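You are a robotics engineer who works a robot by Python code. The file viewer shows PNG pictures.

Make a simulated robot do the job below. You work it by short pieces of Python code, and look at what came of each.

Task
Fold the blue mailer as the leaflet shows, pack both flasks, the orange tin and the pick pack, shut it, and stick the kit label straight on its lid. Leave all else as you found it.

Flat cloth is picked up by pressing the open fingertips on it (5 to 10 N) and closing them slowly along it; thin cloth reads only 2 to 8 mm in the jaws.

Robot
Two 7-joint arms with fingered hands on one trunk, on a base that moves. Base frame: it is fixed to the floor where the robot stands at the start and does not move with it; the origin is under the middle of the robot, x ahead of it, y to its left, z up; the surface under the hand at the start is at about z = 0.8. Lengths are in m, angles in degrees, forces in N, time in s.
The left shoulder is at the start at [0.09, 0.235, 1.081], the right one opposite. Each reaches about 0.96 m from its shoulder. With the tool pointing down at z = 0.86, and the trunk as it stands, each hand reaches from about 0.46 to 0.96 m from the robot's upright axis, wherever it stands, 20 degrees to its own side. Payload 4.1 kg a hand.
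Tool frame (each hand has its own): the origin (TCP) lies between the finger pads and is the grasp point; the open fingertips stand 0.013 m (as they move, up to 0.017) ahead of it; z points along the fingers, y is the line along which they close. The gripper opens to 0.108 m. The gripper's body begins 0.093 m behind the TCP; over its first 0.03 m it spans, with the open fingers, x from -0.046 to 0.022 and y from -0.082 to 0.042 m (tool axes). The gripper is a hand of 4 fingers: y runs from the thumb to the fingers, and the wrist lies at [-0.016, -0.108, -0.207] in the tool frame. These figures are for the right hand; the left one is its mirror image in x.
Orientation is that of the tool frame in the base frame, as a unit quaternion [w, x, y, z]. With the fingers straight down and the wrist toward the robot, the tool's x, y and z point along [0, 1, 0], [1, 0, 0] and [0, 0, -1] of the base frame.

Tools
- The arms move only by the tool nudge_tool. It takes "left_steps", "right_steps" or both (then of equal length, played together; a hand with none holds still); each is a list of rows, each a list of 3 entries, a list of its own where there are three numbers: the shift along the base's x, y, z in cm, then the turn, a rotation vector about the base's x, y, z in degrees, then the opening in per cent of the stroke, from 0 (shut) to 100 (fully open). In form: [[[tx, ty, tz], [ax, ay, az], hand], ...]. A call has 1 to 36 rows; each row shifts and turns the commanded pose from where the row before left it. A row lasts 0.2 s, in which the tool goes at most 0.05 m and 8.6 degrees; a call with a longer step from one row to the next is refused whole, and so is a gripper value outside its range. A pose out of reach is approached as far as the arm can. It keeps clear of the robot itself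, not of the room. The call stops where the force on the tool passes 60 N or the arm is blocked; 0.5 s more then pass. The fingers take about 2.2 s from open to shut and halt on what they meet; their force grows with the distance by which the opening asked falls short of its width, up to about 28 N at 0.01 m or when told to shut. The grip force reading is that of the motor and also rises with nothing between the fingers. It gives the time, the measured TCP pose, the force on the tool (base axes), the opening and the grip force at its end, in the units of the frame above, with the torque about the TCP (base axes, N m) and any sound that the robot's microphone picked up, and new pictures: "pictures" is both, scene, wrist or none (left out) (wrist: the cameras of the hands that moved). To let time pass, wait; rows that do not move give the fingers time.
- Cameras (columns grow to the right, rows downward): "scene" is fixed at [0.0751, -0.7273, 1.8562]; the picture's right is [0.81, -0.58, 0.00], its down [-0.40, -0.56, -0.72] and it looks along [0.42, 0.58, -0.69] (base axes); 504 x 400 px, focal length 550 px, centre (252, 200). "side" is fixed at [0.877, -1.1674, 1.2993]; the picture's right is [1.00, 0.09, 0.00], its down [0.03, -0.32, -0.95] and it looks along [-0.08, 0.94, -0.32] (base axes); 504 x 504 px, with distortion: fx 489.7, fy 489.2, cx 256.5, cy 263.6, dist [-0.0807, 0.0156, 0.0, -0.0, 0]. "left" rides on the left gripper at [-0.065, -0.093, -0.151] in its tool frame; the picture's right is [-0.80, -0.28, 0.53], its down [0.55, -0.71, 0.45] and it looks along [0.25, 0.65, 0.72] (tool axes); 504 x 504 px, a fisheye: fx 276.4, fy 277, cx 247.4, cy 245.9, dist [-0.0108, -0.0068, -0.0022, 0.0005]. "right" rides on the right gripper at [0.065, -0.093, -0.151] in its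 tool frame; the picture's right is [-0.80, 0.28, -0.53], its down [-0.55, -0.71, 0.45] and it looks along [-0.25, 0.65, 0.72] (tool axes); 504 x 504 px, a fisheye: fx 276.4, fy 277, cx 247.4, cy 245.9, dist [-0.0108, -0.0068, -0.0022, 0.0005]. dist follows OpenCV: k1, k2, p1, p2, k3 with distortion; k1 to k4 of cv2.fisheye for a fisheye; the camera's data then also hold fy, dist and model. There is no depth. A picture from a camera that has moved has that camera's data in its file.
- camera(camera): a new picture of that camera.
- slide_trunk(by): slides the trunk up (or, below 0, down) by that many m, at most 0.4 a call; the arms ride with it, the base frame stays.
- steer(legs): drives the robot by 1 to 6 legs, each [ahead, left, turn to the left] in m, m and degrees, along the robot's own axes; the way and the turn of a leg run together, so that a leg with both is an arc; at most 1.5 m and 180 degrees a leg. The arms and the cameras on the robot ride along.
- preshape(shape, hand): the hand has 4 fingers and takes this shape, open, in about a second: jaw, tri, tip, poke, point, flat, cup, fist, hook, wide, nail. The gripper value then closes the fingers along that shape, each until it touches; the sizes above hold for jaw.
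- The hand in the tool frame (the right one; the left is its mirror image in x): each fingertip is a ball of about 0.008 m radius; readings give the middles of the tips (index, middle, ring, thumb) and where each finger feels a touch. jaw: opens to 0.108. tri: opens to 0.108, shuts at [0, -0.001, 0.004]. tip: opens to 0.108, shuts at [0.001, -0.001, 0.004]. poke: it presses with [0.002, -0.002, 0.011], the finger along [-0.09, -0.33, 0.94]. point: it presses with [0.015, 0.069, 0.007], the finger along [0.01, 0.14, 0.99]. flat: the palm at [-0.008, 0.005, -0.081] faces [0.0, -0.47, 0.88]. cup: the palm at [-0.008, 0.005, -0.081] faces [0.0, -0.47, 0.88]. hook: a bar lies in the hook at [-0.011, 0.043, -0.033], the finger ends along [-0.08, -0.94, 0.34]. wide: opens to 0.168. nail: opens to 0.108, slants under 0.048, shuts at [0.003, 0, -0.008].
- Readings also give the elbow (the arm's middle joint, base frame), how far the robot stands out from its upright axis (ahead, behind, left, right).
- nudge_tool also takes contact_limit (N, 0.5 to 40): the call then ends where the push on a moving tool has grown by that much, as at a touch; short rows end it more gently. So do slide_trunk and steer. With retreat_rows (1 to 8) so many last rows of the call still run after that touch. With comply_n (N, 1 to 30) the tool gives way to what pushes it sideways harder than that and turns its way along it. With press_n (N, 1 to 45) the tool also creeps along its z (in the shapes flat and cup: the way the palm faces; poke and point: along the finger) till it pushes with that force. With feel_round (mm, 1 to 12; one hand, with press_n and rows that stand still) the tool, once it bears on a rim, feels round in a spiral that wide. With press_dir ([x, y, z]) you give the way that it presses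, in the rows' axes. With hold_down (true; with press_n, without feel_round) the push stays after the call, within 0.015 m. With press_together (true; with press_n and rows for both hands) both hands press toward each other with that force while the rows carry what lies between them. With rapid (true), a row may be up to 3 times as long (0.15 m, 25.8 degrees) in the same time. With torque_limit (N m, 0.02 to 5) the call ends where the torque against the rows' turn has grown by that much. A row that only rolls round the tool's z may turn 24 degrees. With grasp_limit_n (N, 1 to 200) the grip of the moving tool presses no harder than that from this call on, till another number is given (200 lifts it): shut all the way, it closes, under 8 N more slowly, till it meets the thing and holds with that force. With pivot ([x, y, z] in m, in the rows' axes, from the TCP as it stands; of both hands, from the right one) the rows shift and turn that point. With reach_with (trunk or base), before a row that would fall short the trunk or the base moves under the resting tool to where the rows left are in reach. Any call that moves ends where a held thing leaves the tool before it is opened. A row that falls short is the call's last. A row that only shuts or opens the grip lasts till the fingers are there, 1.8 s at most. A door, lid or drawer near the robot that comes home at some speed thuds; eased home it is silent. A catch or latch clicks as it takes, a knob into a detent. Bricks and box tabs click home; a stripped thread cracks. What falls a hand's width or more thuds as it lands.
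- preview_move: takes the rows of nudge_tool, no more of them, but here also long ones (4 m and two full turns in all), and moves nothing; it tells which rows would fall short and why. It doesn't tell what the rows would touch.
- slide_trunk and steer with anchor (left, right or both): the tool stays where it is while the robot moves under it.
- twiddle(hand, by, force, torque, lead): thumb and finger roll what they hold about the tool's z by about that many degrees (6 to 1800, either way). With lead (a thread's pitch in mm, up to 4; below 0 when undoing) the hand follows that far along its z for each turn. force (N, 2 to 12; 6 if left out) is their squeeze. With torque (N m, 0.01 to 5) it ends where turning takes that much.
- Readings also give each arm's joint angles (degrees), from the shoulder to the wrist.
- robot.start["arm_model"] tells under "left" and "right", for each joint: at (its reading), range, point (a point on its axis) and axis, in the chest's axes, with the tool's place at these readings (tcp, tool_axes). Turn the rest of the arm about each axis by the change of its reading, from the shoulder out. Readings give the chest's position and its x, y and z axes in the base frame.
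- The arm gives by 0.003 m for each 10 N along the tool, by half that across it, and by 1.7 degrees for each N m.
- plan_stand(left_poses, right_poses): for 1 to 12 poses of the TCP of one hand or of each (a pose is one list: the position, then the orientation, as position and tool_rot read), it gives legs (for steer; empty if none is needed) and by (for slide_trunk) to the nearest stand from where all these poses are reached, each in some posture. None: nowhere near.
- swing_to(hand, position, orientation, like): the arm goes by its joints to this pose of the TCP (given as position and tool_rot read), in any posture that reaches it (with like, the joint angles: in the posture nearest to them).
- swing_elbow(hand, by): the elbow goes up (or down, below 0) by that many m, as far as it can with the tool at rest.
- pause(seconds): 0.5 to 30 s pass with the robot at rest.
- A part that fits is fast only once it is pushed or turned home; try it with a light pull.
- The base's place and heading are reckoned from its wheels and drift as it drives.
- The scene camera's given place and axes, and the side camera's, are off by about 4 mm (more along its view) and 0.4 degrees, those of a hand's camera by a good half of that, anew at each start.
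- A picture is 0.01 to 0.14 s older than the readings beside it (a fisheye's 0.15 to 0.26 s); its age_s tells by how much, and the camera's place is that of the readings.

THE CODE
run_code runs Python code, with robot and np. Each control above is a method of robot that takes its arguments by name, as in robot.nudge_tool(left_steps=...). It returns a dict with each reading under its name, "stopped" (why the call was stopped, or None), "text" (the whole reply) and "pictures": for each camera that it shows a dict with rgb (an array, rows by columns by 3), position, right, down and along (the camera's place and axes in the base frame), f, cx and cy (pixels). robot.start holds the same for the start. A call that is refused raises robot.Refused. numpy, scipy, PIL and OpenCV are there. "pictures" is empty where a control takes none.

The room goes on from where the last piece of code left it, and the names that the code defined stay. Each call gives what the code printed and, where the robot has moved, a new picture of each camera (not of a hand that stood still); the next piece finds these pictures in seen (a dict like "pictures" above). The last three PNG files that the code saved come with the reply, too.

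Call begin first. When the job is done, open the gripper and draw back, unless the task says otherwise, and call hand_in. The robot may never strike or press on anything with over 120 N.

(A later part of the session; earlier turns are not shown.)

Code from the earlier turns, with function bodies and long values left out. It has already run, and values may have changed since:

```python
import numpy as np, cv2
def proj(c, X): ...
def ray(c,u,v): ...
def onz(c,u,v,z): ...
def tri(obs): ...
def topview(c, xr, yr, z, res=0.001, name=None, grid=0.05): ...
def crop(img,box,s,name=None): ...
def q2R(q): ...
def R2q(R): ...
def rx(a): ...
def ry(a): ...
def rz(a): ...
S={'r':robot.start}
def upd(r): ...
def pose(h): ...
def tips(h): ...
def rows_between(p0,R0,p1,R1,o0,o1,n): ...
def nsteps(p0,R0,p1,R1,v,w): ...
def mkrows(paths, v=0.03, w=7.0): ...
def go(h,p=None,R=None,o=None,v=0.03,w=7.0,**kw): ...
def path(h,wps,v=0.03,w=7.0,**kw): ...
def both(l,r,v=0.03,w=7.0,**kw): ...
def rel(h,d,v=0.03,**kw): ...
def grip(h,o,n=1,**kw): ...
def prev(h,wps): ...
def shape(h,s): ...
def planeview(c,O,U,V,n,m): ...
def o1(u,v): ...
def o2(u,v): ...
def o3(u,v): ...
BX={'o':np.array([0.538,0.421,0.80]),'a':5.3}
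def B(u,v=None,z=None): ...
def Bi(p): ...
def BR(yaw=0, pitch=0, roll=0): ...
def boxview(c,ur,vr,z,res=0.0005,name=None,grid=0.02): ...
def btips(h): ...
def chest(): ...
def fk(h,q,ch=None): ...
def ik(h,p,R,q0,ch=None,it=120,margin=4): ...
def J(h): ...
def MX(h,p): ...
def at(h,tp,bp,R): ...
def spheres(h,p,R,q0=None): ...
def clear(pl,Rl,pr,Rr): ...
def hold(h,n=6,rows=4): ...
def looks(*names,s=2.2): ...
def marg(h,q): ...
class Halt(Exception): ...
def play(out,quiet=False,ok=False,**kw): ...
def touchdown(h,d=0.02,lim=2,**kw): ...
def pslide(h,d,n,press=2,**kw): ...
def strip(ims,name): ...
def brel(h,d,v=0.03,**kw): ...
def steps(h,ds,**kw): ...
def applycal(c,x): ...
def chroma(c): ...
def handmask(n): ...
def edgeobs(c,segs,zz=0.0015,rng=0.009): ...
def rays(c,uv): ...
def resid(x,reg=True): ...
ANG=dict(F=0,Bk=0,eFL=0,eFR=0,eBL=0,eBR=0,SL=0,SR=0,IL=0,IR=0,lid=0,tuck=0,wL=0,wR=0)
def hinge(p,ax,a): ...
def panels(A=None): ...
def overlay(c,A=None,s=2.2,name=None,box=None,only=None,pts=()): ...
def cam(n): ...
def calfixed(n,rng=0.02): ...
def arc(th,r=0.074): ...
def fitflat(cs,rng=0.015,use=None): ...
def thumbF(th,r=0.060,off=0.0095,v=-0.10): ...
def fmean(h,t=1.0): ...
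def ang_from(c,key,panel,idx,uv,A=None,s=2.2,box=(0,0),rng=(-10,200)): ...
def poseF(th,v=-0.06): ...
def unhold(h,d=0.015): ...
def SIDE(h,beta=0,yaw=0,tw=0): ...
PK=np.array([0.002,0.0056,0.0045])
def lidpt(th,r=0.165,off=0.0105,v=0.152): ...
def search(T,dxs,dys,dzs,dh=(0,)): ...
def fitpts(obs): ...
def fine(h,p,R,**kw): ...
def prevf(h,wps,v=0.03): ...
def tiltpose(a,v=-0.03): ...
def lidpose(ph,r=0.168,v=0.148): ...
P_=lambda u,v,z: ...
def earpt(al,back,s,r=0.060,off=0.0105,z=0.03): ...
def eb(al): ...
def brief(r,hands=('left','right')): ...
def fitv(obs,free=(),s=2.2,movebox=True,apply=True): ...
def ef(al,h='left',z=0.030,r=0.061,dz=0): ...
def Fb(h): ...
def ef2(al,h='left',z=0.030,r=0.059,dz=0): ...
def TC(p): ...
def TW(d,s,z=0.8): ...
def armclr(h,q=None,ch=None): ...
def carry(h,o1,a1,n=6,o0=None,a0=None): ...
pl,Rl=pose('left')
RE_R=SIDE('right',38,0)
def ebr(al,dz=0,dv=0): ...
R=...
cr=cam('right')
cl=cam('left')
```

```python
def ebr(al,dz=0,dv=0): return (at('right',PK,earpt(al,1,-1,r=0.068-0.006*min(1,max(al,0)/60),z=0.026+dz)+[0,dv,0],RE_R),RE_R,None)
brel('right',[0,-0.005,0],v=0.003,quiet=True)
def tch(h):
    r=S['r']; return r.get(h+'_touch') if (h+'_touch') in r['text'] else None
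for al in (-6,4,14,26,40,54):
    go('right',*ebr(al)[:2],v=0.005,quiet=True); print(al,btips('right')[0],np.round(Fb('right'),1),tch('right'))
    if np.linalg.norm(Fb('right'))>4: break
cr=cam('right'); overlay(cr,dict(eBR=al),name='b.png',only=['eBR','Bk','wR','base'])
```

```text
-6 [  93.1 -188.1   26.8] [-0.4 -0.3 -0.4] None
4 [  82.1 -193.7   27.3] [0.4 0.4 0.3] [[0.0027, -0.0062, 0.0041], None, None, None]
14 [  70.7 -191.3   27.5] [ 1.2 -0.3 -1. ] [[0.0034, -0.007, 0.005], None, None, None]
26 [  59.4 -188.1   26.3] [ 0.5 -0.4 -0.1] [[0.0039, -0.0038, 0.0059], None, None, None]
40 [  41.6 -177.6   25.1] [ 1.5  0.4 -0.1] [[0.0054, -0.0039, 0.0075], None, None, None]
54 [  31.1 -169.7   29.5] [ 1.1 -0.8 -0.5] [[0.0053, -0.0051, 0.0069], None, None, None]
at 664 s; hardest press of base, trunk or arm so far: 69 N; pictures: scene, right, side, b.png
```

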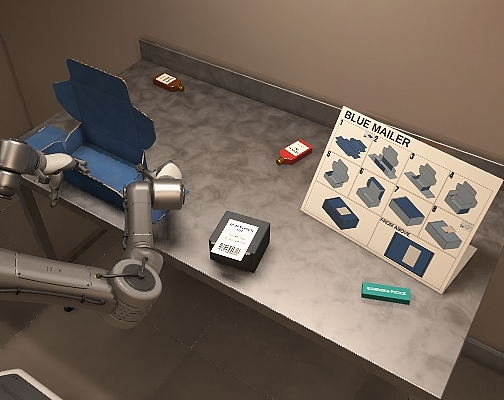

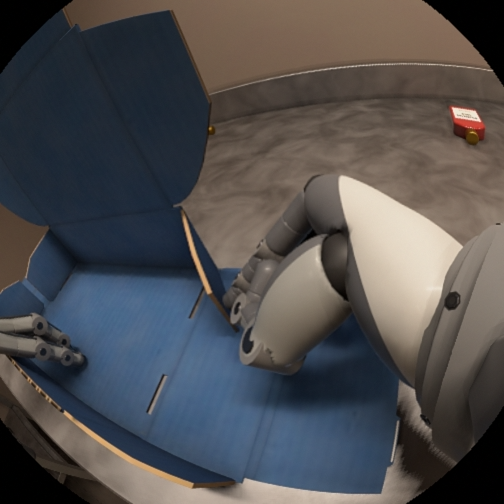

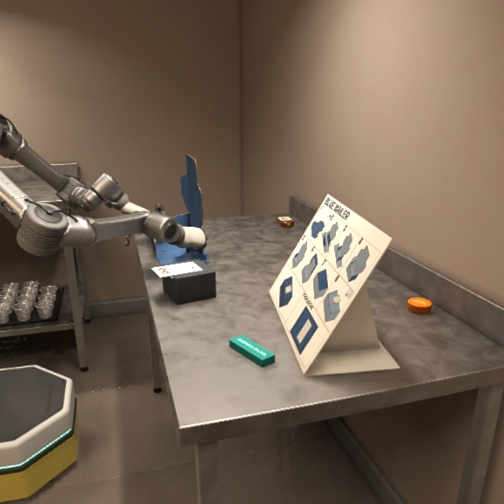

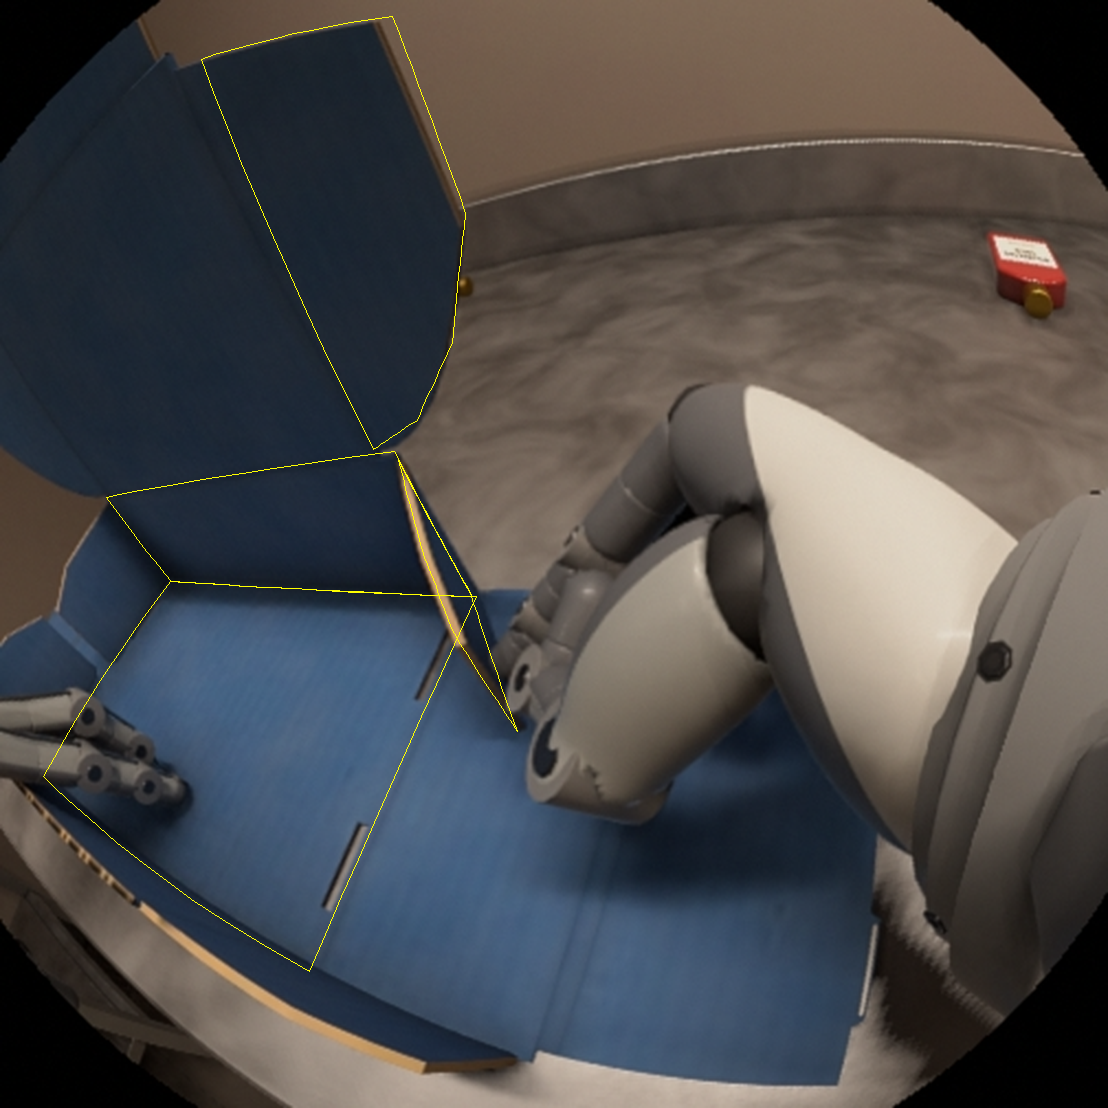

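```python
for al in (68,82,96,110,123):
    go('right',*ebr(al)[:2],v=0.005,quiet=True); print(al,btips('right')[0],np.round(Fb('right'),1),tch('right'),round(armclr('right'),3))
    if np.linalg.norm(Fb('right'))>4 or armclr('right')<0.02: break
cr=cam('right'); overlay(cr,dict(eBR=al),name='a.png',only=['eBR','Bk','base'])
brel('right',[-0.006,-0.02,0],v=0.006,quiet=True); brel('right',[0.01,-0.045,0.004],v=0.01)
cr=cam('right'); overlay(cr,dict(eBR=90),name='b.png',only=['eBR','Bk','base'])
```

```text
68 [  14.  -157.4   32.7] [ 0.7 -0.4  1.5] [[0.0072, -0.0054, 0.0092], None, None, None] 0.092
82 [   6.9 -144.7   29. ] [-0.6 -0.6  0.4] [[0.0069, -0.0065, 0.009], None, None, None] 0.086
96 [   3.9 -128.8   30.5] [-0.6 -0.3  0.2] [[0.0073, -0.0062, 0.0091], None, None, None] 0.091
110 [   8.9 -111.7   31.4] [-0.3 -0.4  0.3] [[0.0072, -0.0043, 0.0106], None, None, None] 0.091
123 [  12.  -101.1   30.6] [ 0.1 -0.3  1.1] [[0.0065, -0.0043, 0.01], None, None, None] 0.088
t=672.9 | r box=[22.0, -166.2, 30.8] F=[0.3, -0.3, -0.9] op=0.0001 g=0.0
    left_still pressing with: 24
    left_touch: [-, [0.0098, 0.0638, 0.0122], -, -]
    hardest press of base, trunk or arm so far: 69 N
    stops so far: 1
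at 673 s; hardest press of base, trunk or arm so far: 69 N; pictures: scene, right, side, a.png, b.png
```

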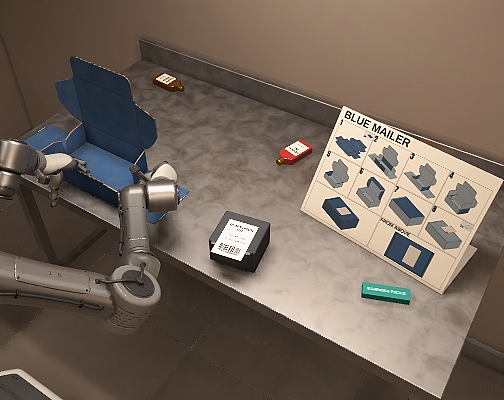

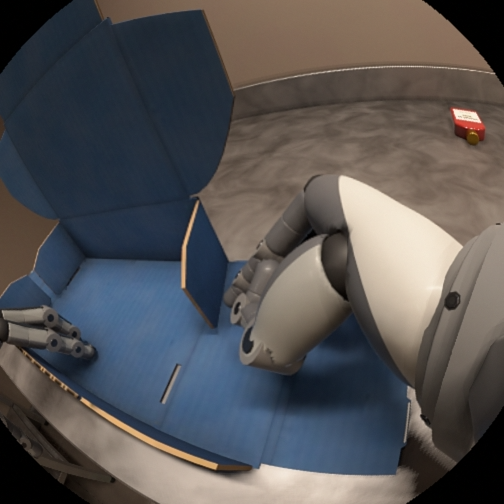

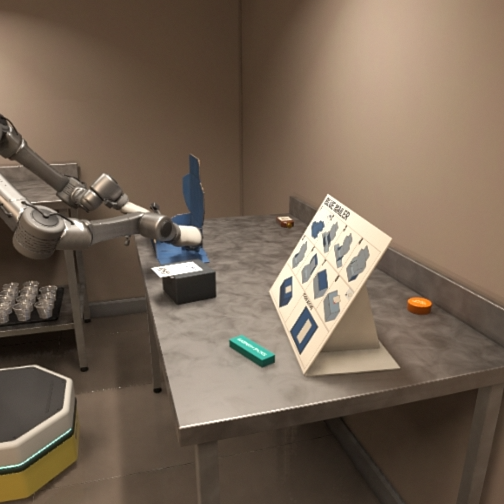

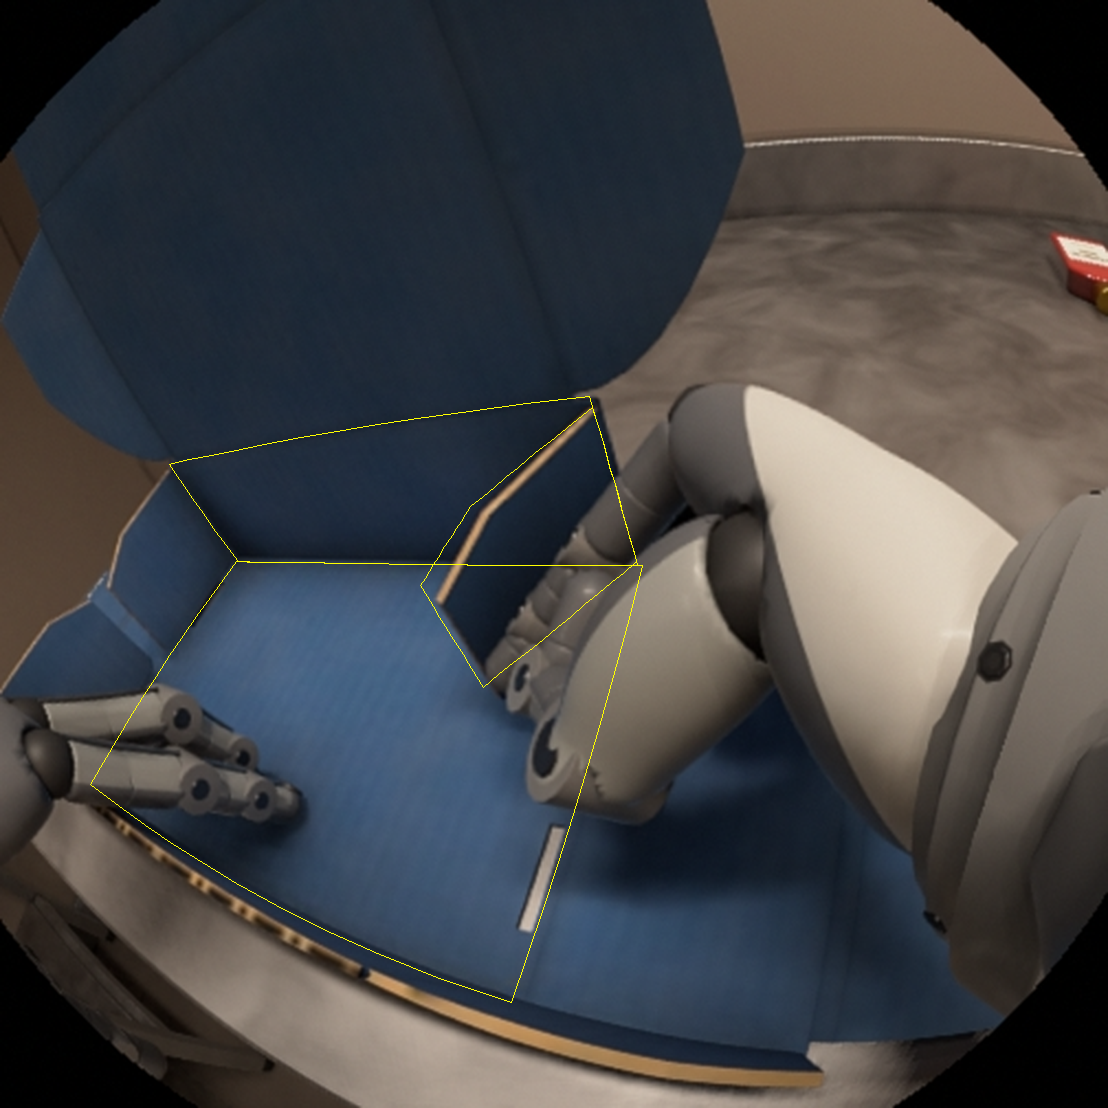

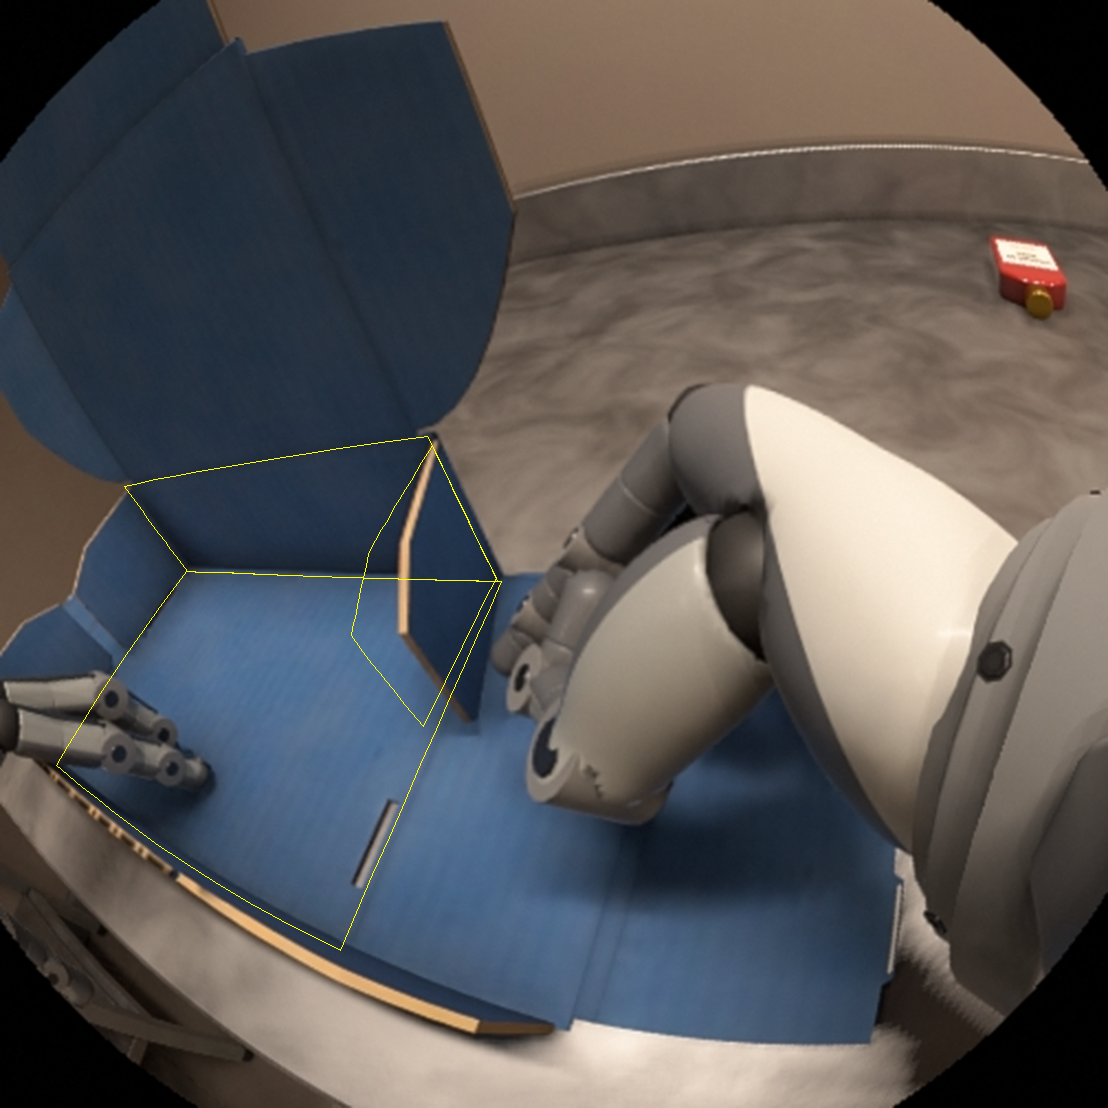

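```python
def ebr2(al): return (at('right',PK,earpt(al,1,-1,r=0.056,z=0.026),RE_R),RE_R,None)
path('right',[ebr2(a) for a in (75,95,112,126)],v=0.006); print(btips('right')[0],tch('right'))
upd(robot.pause(seconds=2))
cr=cam('right'); overlay(cr,dict(eBR=126),name='a.png',only=['eBR','Bk','base'])
brel('right',[-0.006,-0.02,0],v=0.006,quiet=True); brel('right',[0.0,-0.045,0.004],v=0.01)
cr=cam('right'); overlay(cr,dict(eBR=90),name='b.png',only=['eBR','Bk','base'])
```

```text
t=675.8 | r box=[23.2, -104.1, 27.7] F=[0.2, -1.1, -0.4] op=0.0001 g=0.0
    left_still pressing with: 24
    left_touch: [-, [0.0102, 0.0642, 0.0118], -, -]
    right_touch: [[0.0042, 0.0036, 0.0116], -, -, -]
    hardest press of base, trunk or arm so far: 69 N
    stops so far: 1
[  24.2 -100.7   27.7] [[0.0042, 0.0036, 0.0116], None, None, None]
t=680.8 | r box=[17.6, -167.4, 31.2] F=[0.0, -0.5, -0.8] op=0.0001 g=0.1
    left_still pressing with: 24
    left_touch: [-, [0.0106, 0.0639, 0.0125], -, -]
    hardest press of base, trunk or arm so far: 69 N
    stops so far: 1
at 681 s; hardest press of base, trunk or arm so far: 69 N; pictures: scene, right, side, a.png, b.png
```

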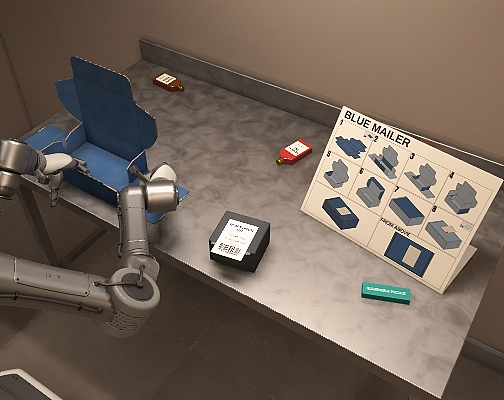

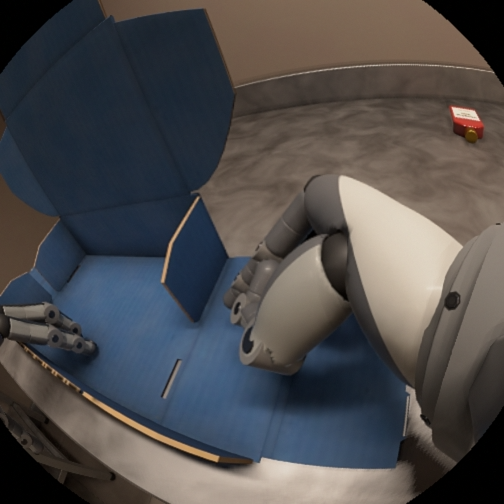

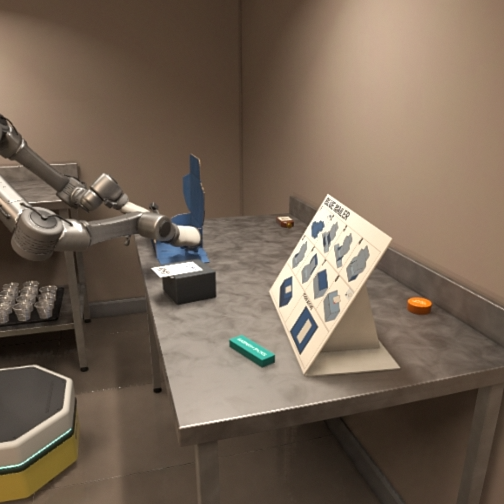

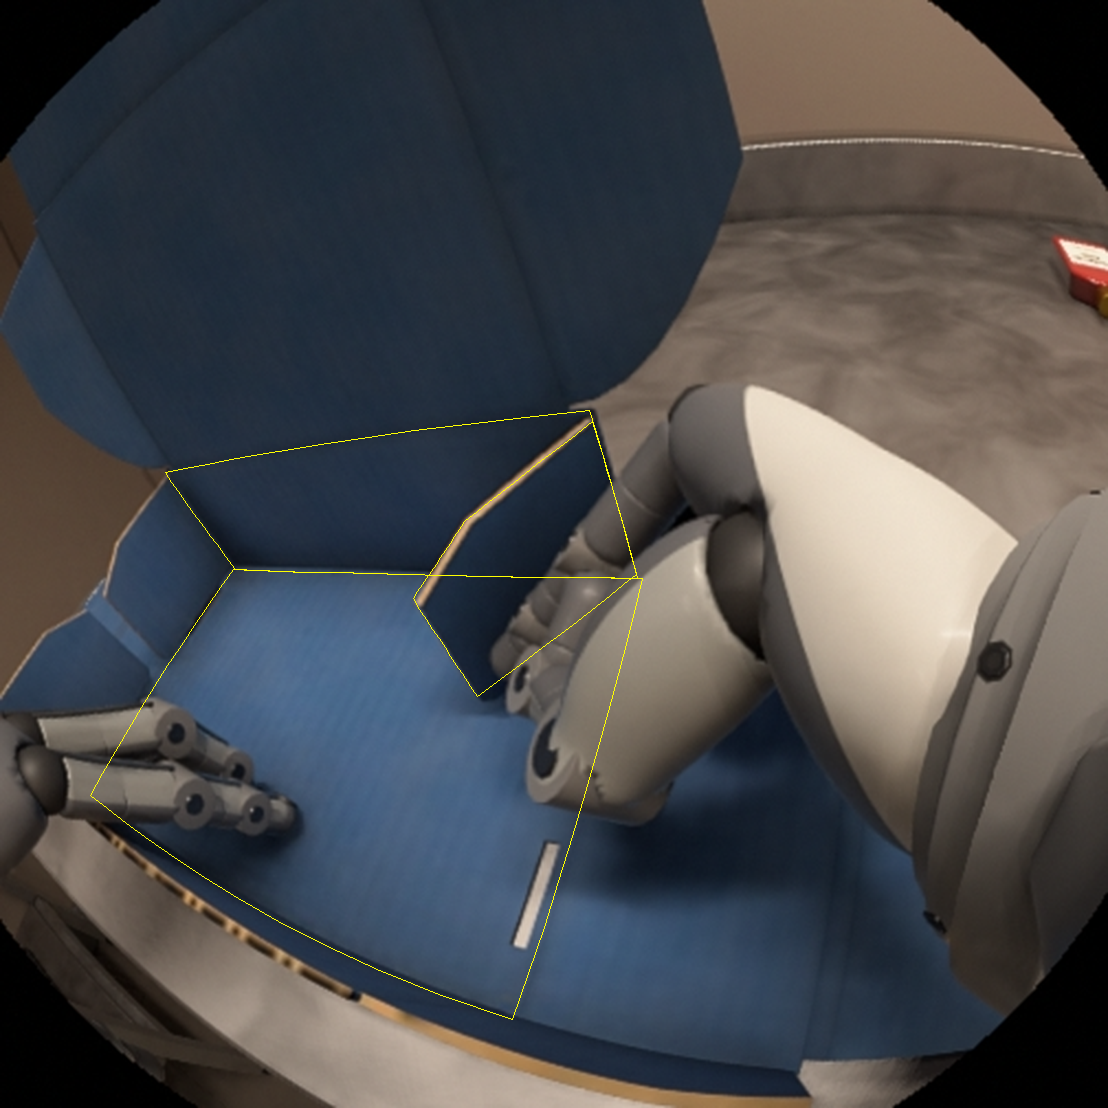

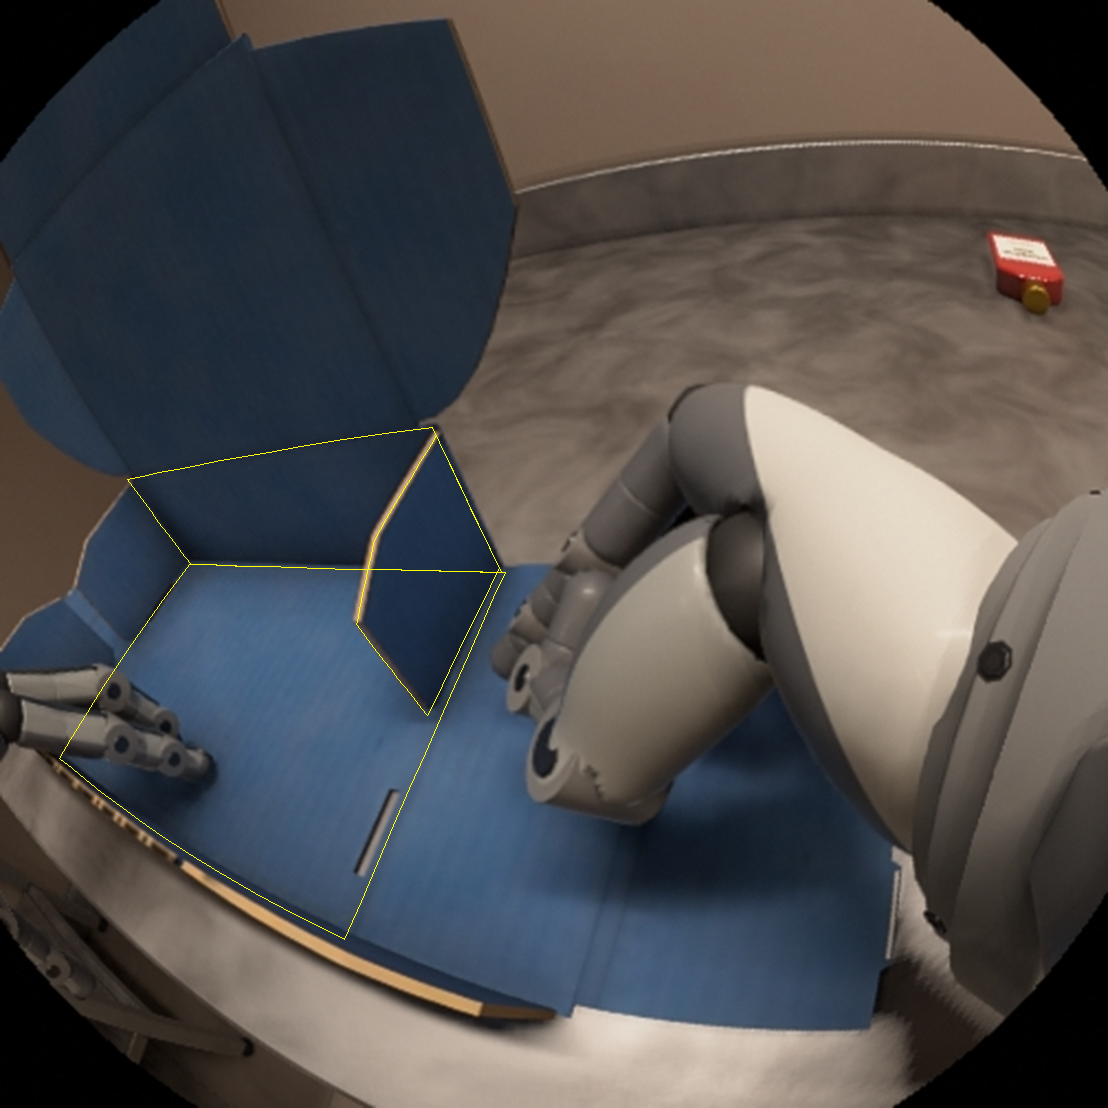

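```python
ANG['eBR']=90
p0,R0=pose('right')
path('right',[(p0+rz(BX['a'])@[-0.015,-0.04,0.10],R0,None),ef(-18,'right',dz=0.09)],v=0.03,quiet=True); print(armclr('right'))
path('right',[ef(-18,'right',dz=0.04),ef(-18,'right')],v=0.015,quiet=True); print(btips('right')[0],armclr('right'))
def ef3(al,h):
    s=1 if h=='left' else -1; t=min(1,max(al,0)/100)
    R=BR(-s*(10+55*t),26+6*t,0)
    return (at(h,PK,earpt(al,0,s,r=0.061-0.004*t,z=0.029),R),R,None)
for al in (-6,4,14,26,40,54,68,82,96,110,120,129):
    go('right',*ef3(al,'right')[:2],v=0.005,quiet=True); print(al,btips('right')[0],np.round(Fb('right'),1),tch('right'),round(armclr('right'),3))
    if np.linalg.norm(Fb('right'))>4 or armclr('right')<0.02: break
cl=cam('left'); overlay(cl,dict(eFR=al),name='a.png',only=['eFR','F','base'])
```

```text
0.25960259304345906
[-115.  -179.1   29.3] 0.18665049426499053
-6 [-104.5 -184.1   27.1] [ 0.3  0.6 -0.7] None 0.178
4 [ -93.1 -183.8   27.8] [ 0.4 -0.4  1.4] [None, [-0.0083, 0.0226, -0.0251], None, None] 0.17
14 [ -83.1 -184.4   27.8] [-0.2 -1.4  0.6] [[-0.0001, 0.0065, 0.0063], [-0.0075, 0.0172, -0.0258], None, None] 0.16
26 [ -69.1 -183.4   25.7] [-1.4 -1.2  0.1] [[0.0062, 0.0094, 0.0052], [-0.0064, 0.0212, -0.0271], None, None] 0.143
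40 [ -54.8 -177.    29. ] [-1.5 -0.3 -0.3] [[0.0054, 0.009, 0.0041], None, None, None] 0.13
54 [ -45.1 -167.8   28.3] [-0.5 -0.2  0.1] [[0.0064, 0.0104, 0.004], None, None, None] 0.115
68 [ -35.4 -158.4   25.7] [-0.3 -0.1  0.2] [[0.0061, 0.0038, 0.0088], None, None, None] 0.103
82 [ -28.4 -143.5   28.7] [-0.3 -1.3  0.2] [[0.0049, 0.0114, 0.0055], None, None, None] 0.101
96 [ -25.8 -131.6   27.4] [ 0.7 -1.   0.4] [[0.0063, 0.0084, 0.0049], None, None, None] 0.095
110 [ -33.7 -122.6   27.8] [-0.7  0.3 -0.4] [[0.0103, 0.0158, -0.0375], None, None, None] 0.099
120 [ -31.8 -113.    27.6] [-0.3 -1.7 -0.5] [[0.0072, 0.0121, -0.0172], None, None, None] 0.096
129 [ -36.7 -109.7   24.6] [0.8 0.  0.6] [[0.0148, 0.019, -0.0365], None, None, None] 0.095
at 700 s; hardest press of base, trunk or arm so far: 69 N; pictures: scene, right, side, a.png
```

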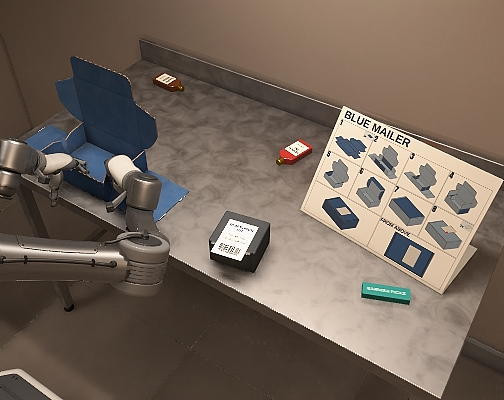

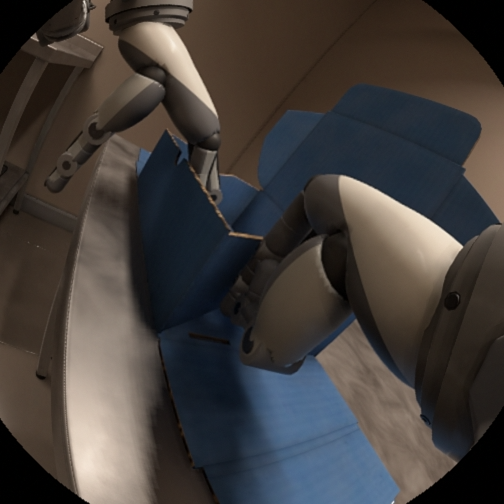

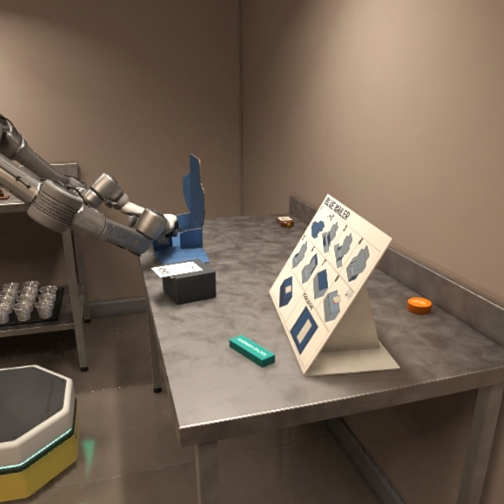

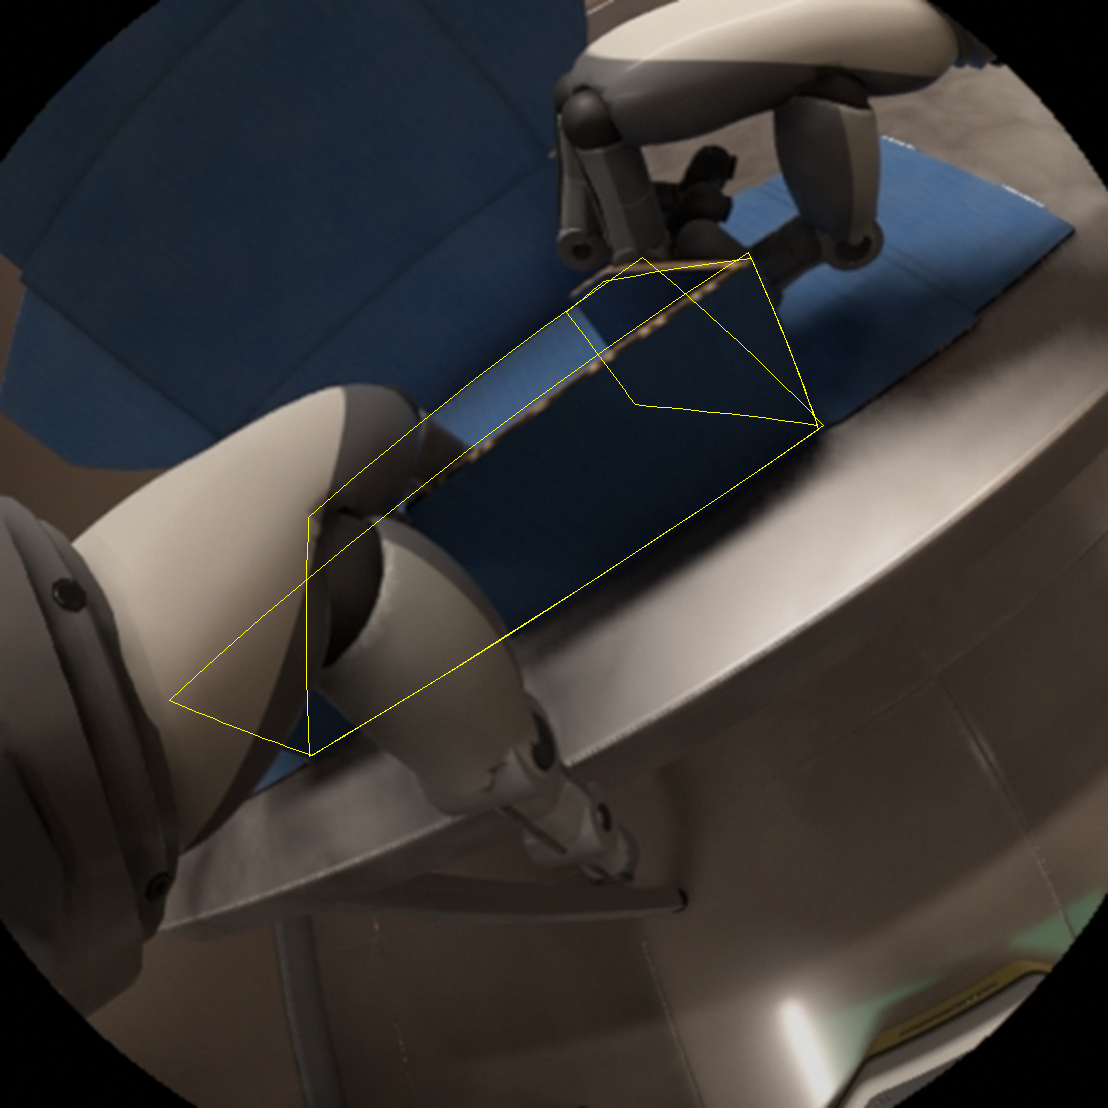

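```python
print(J('right'))
brel('right',[-0.002,0.0035,0.002],v=0.002); upd(robot.pause(seconds=2)); print(btips('right')[0])
cl=cam('left'); overlay(cl,dict(eFR=126),name='a.png',only=['eFR','F','base'])
brel('right',[0.008,-0.02,0.002],v=0.005,quiet=True); brel('right',[0,-0.05,0.003],v=0.01,quiet=True)
brel('right',[-0.02,-0.03,0.09],v=0.02)
cl=cam('left'); cr=cam('right'); ANG['eFR']=90
overlay(cl,name='b.png',only=['eFR','eBR','F','base']); overlay(cr,name='c.png',only=['eFR','eBR','F','base','Bk'])
```

```text
[ 49.9  47.1 -79.6  84.5   0.6  14.2  60.9]
t=700.9 | r box=[-32.9, -97.2, 30.9] F=[0.1, -0.6, -0.4] op=0.0001 g=0.0
    left_still pressing with: 24
    left_touch: [-, [0.01, 0.0638, 0.0119], -, -]
    right_touch: [[0.0125, 0.0174, -0.0395], -, -, -]
    hardest press of base, trunk or arm so far: 69 N
    stops so far: 1
[ -38.7 -100.4   27.6]
t=707.6 | r box=[-45.0, -198.3, 126.3] F=[-0.4, -0.4, -0.2] op=0.0001 g=0.1
    left_still pressing with: 24
    left_touch: [-, [0.0102, 0.0643, 0.012], -, -]
    hardest press of base, trunk or arm so far: 69 N
    stops so far: 1
at 708 s; hardest press of base, trunk or arm so far: 69 N; pictures: scene, right, side, a.png, b.png, c.png
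```

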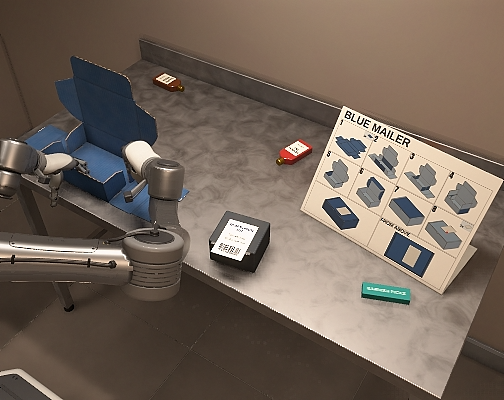

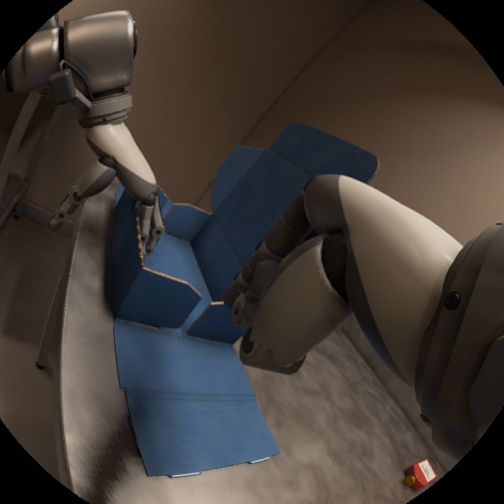

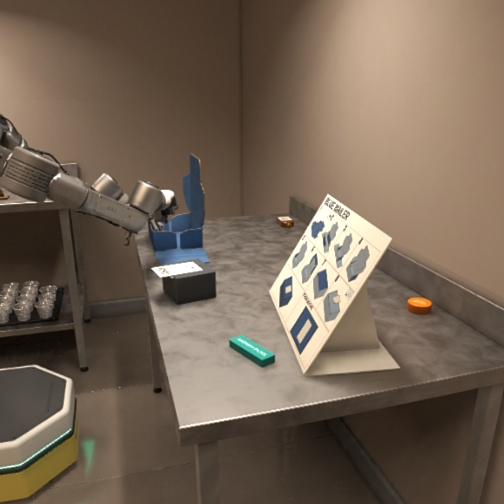

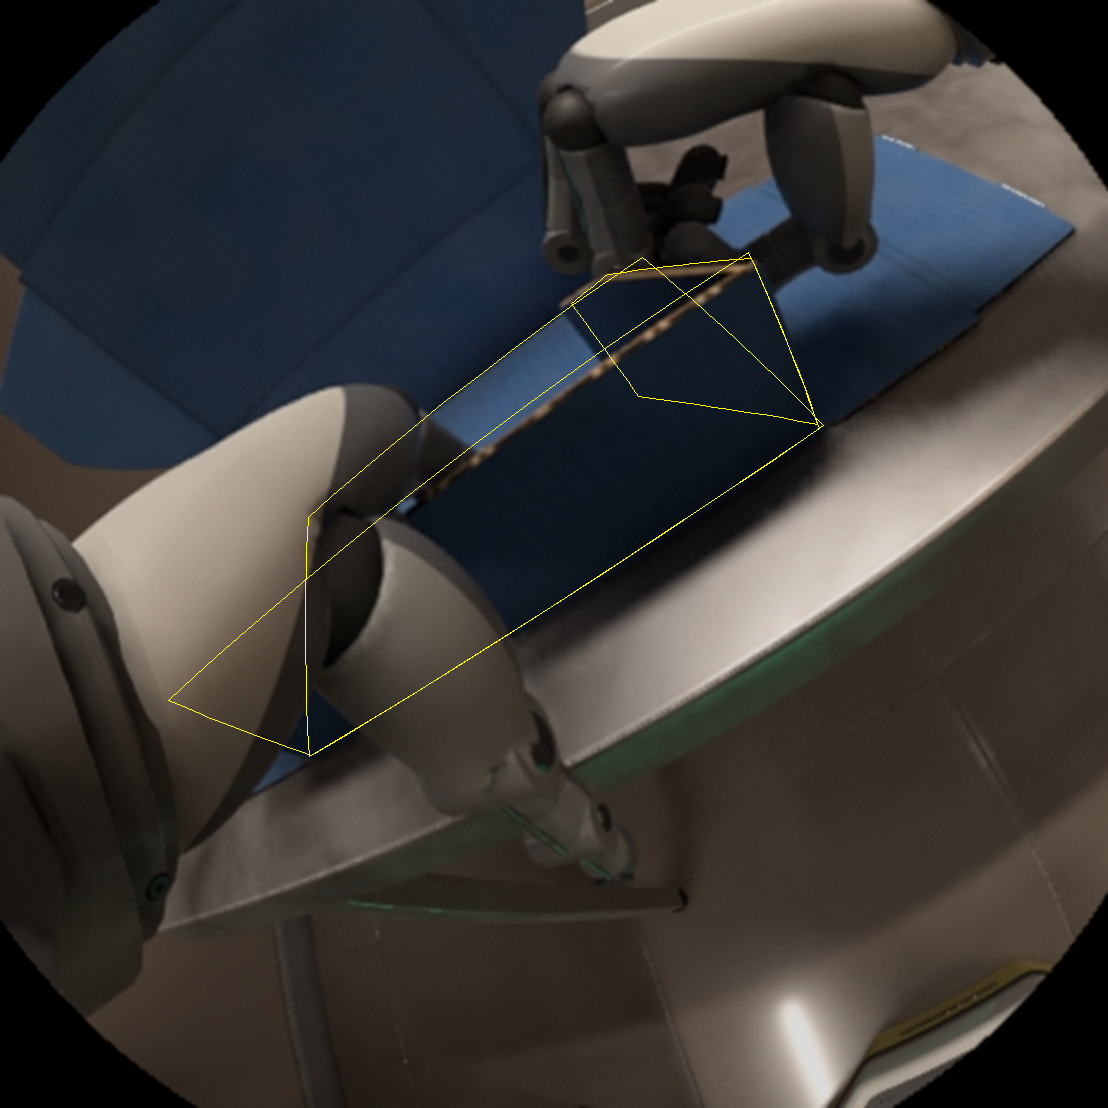

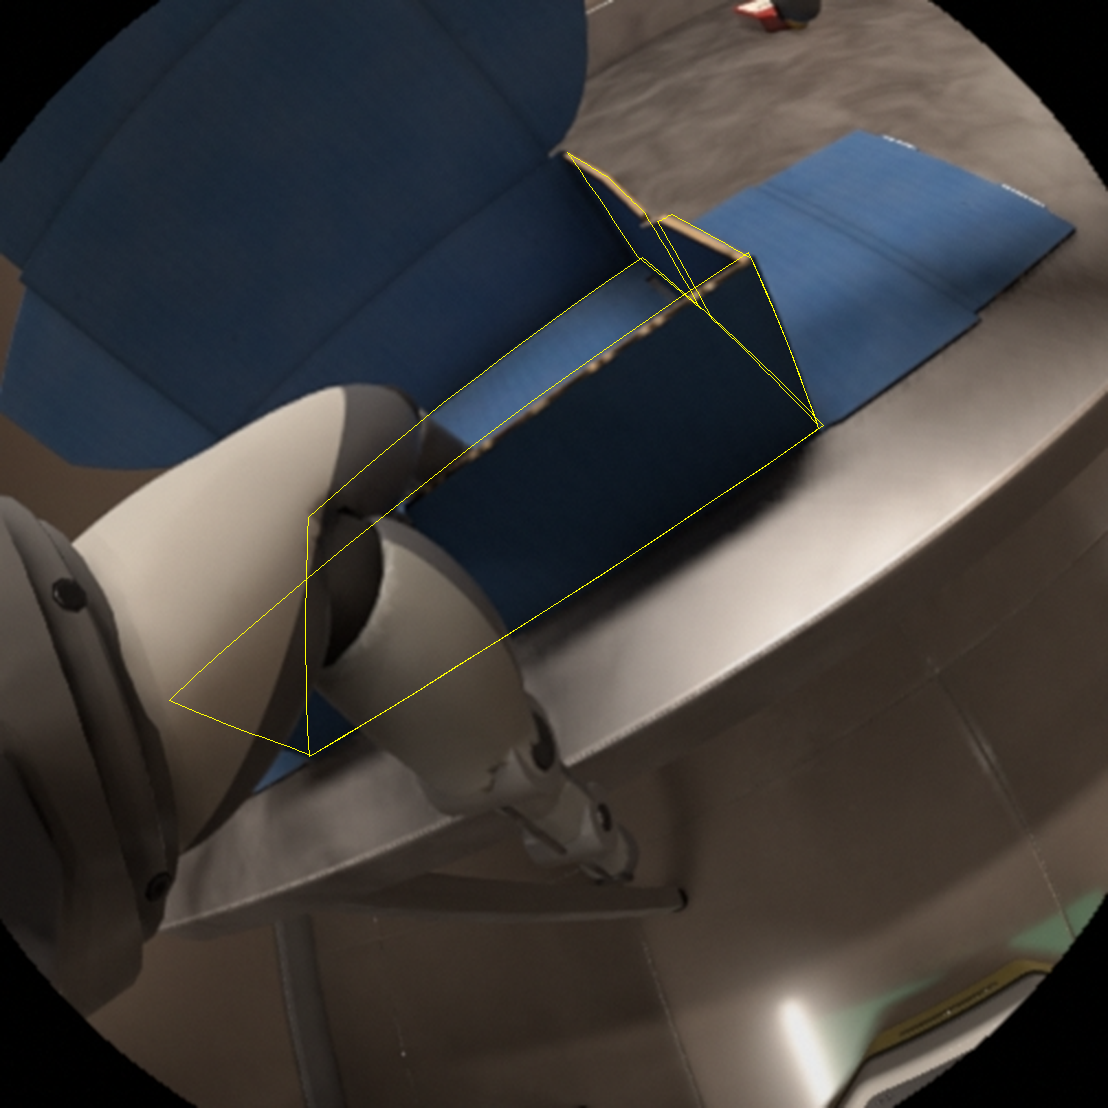

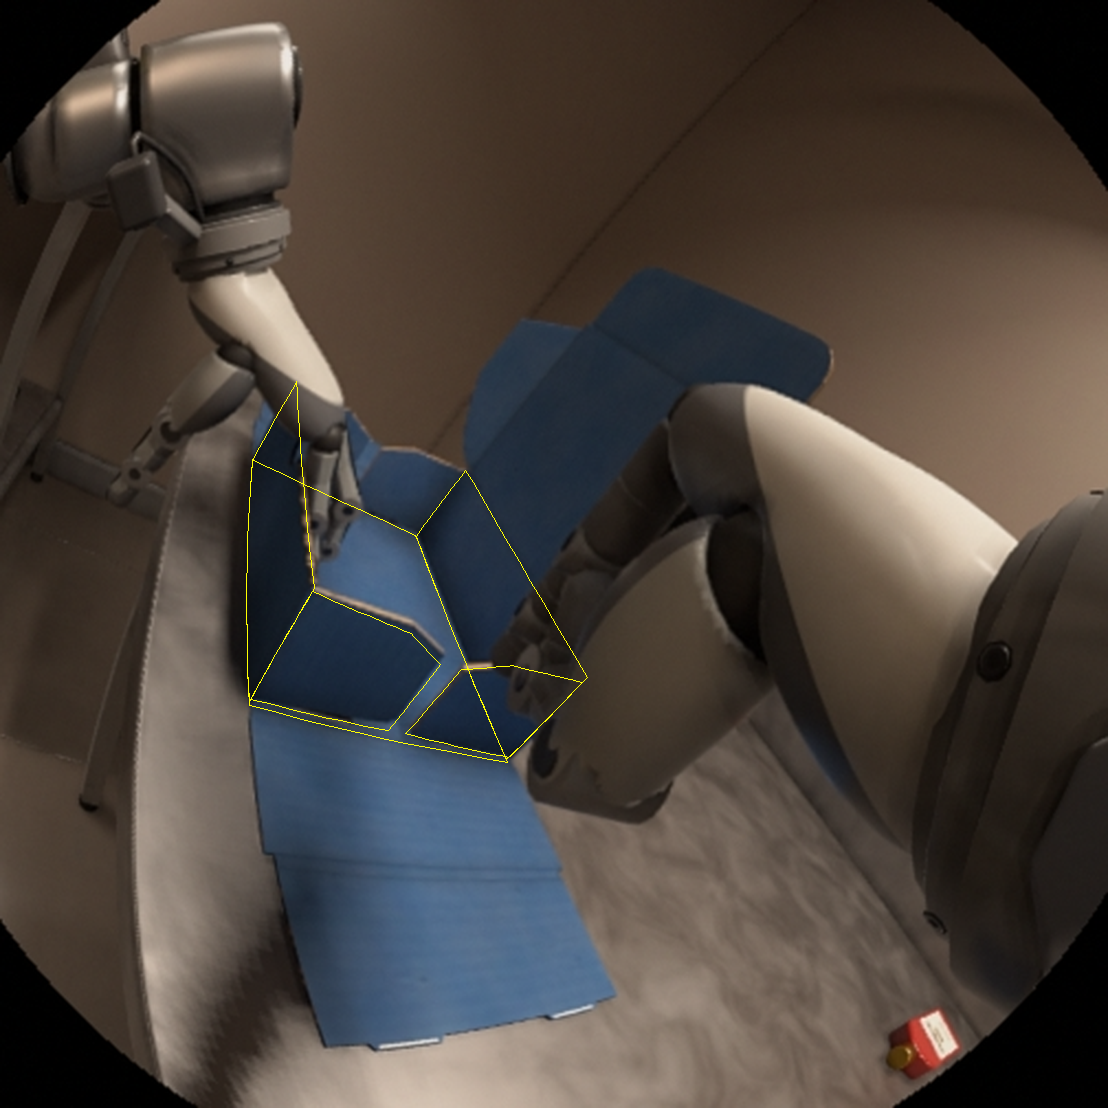

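```python
ANG['eFR']=94
def jawtips(o):
    t=o/100; return np.array([0.009,0.008+0.053*t,0.004]),np.array([0.001-0.008*t,-0.009-0.052*t,0.003])
def thumbpose(h,u,w,z,pitch,o):
    s=1 if h=='left' else -1; R=BR(-s*90,pitch,0)
    return (at(h,jawtips(o)[1],[u,s*(0.1245+w),z],R),R,o)
def liftpose(h,th,r,u,pitch,o=50):
    t=np.radians(th); return thumbpose(h,u,r*np.cos(t)+0.0105*np.sin(t),r*np.sin(t)-0.0105*np.cos(t)+0.0015,pitch,o)
def twopt(h,T,P,u=-0.004):
    # T,P: (inward,z) of thumb and finger centres
    dv=np.array(P)-T; d=np.linalg.norm(dv); pitch=np.degrees(np.arctan2(dv[1],dv[0])); o=float(np.clip((d-0.017)/0.105*100,0,100))
    return thumbpose(h,u,-T[0],T[1],pitch,o)
def rollP(ph,r):
    t=np.radians(ph); H=np.array([0.006*np.sin(t/2),0.077+0.006*np.cos(t/2)])
    return H+r*np.array([np.sin(t),np.cos(t)])+0.010*np.array([-np.cos(t),np.sin(t)])
old=dict(o=BX['o'].copy(),a=BX['a'])
BX['o']=TW(0.123,0.22); BX['a']=3.8
hl=(B(-0.105,0.035,0.012),BR(0,0,0))
TT=[liftpose('right',-4,0.143,-0.066,45),liftpose('right',45,0.125,-0.03,40),liftpose('right',95,0.12,-0.004,25),twopt('right',(-0.15,0.03),(-0.085,0.105)),twopt('right',(-0.01,0.045),rollP(45,0.056)),twopt('right',(-0.01,0.04),rollP(90,0.056)),twopt('right',(-0.01,0.03),rollP(175,0.05))]
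q=J('right')
for p,R,o in TT:
    clear(*hl,p,R); q,e=ik('right',p,R,q); pts=fk('right',q)[2]; print('   ',round(o),round(marg('right',q)),round(armclr('right',q),3),np.round(TC(pts[5]),2),round(pts[5][2],2),np.round(TC(pts[3]),2),round(pts[3][2],2))
BX.update(old)
```

```text
gap 0.231 (np.int64(4), np.int64(6)) ik err 0.0000 0.0001 [ 34.  51. -58. 117.  25. -64.  56.] [ 28.  52. -67.  94.  -0.  28.  45.]
    50 50 0.051 [-0.07 -0.21] 0.88 [-0.32 -0.4 ] 1.0
gap 0.194 (np.int64(4), np.int64(6)) ik err 0.0000 0.0000 [ 34.  51. -58. 117.  25. -64.  56.] [ 46.  56. -74. 100.  -0.  18.  59.]
    50 44 0.142 [-0.02 -0.17] 1.0 [-0.25 -0.4 ] 1.07
gap 0.121 (np.int64(3), np.int64(7)) ik err 0.0000 0.0000 [ 34.  51. -58. 117.  25. -64.  56.] [ 76.  47. -98.  92.   0.   9.  80.]
    50 49 0.226 [ 0.05 -0.05] 1.08 [-0.14 -0.31] 1.19
gap 0.255 (np.int64(4), np.int64(6)) ik err 0.0000 0.0000 [ 34.  51. -58. 117.  25. -64.  56.] [ 35.  54. -66.  89.   4.  34.  49.]
    78 55 0.069 [-0.02 -0.23] 0.92 [-0.29 -0.4 ] 1.03
gap 0.137 (np.int64(6), np.int64(7)) ik err 0.0000 0.0000 [ 34.  51. -58. 117.  25. -64.  56.] [ 36.  34. -61.  79.   6.  36.  43.]
    75 58 0.035 [ 0.02 -0.11] 0.89 [-0.25 -0.3 ] 0.96
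gap 0.120 (np.int64(3), np.int64(6)) ik err 0.0000 0.0000 [ 34.  51. -58. 117.  25. -64.  56.] [ 54.  42. -81.  85.   0.  15.  62.]
    67 58 0.116 [ 0.03 -0.08] 0.97 [-0.18 -0.32] 1.06
gap 0.096 (np.int64(6), np.int64(6)) ik err 0.0000 0.0000 [ 34.  51. -58. 117.  25. -64.  56.] [  95.   31. -131.   81.    4.   13.   96.]
    13 14 0.19 [0.07 0.01] 1.04 [-0.1  -0.18] 1.27
at 708 s; hardest press of base, trunk or arm so far: 69 N; pictures: none, as the robot has not moved
```

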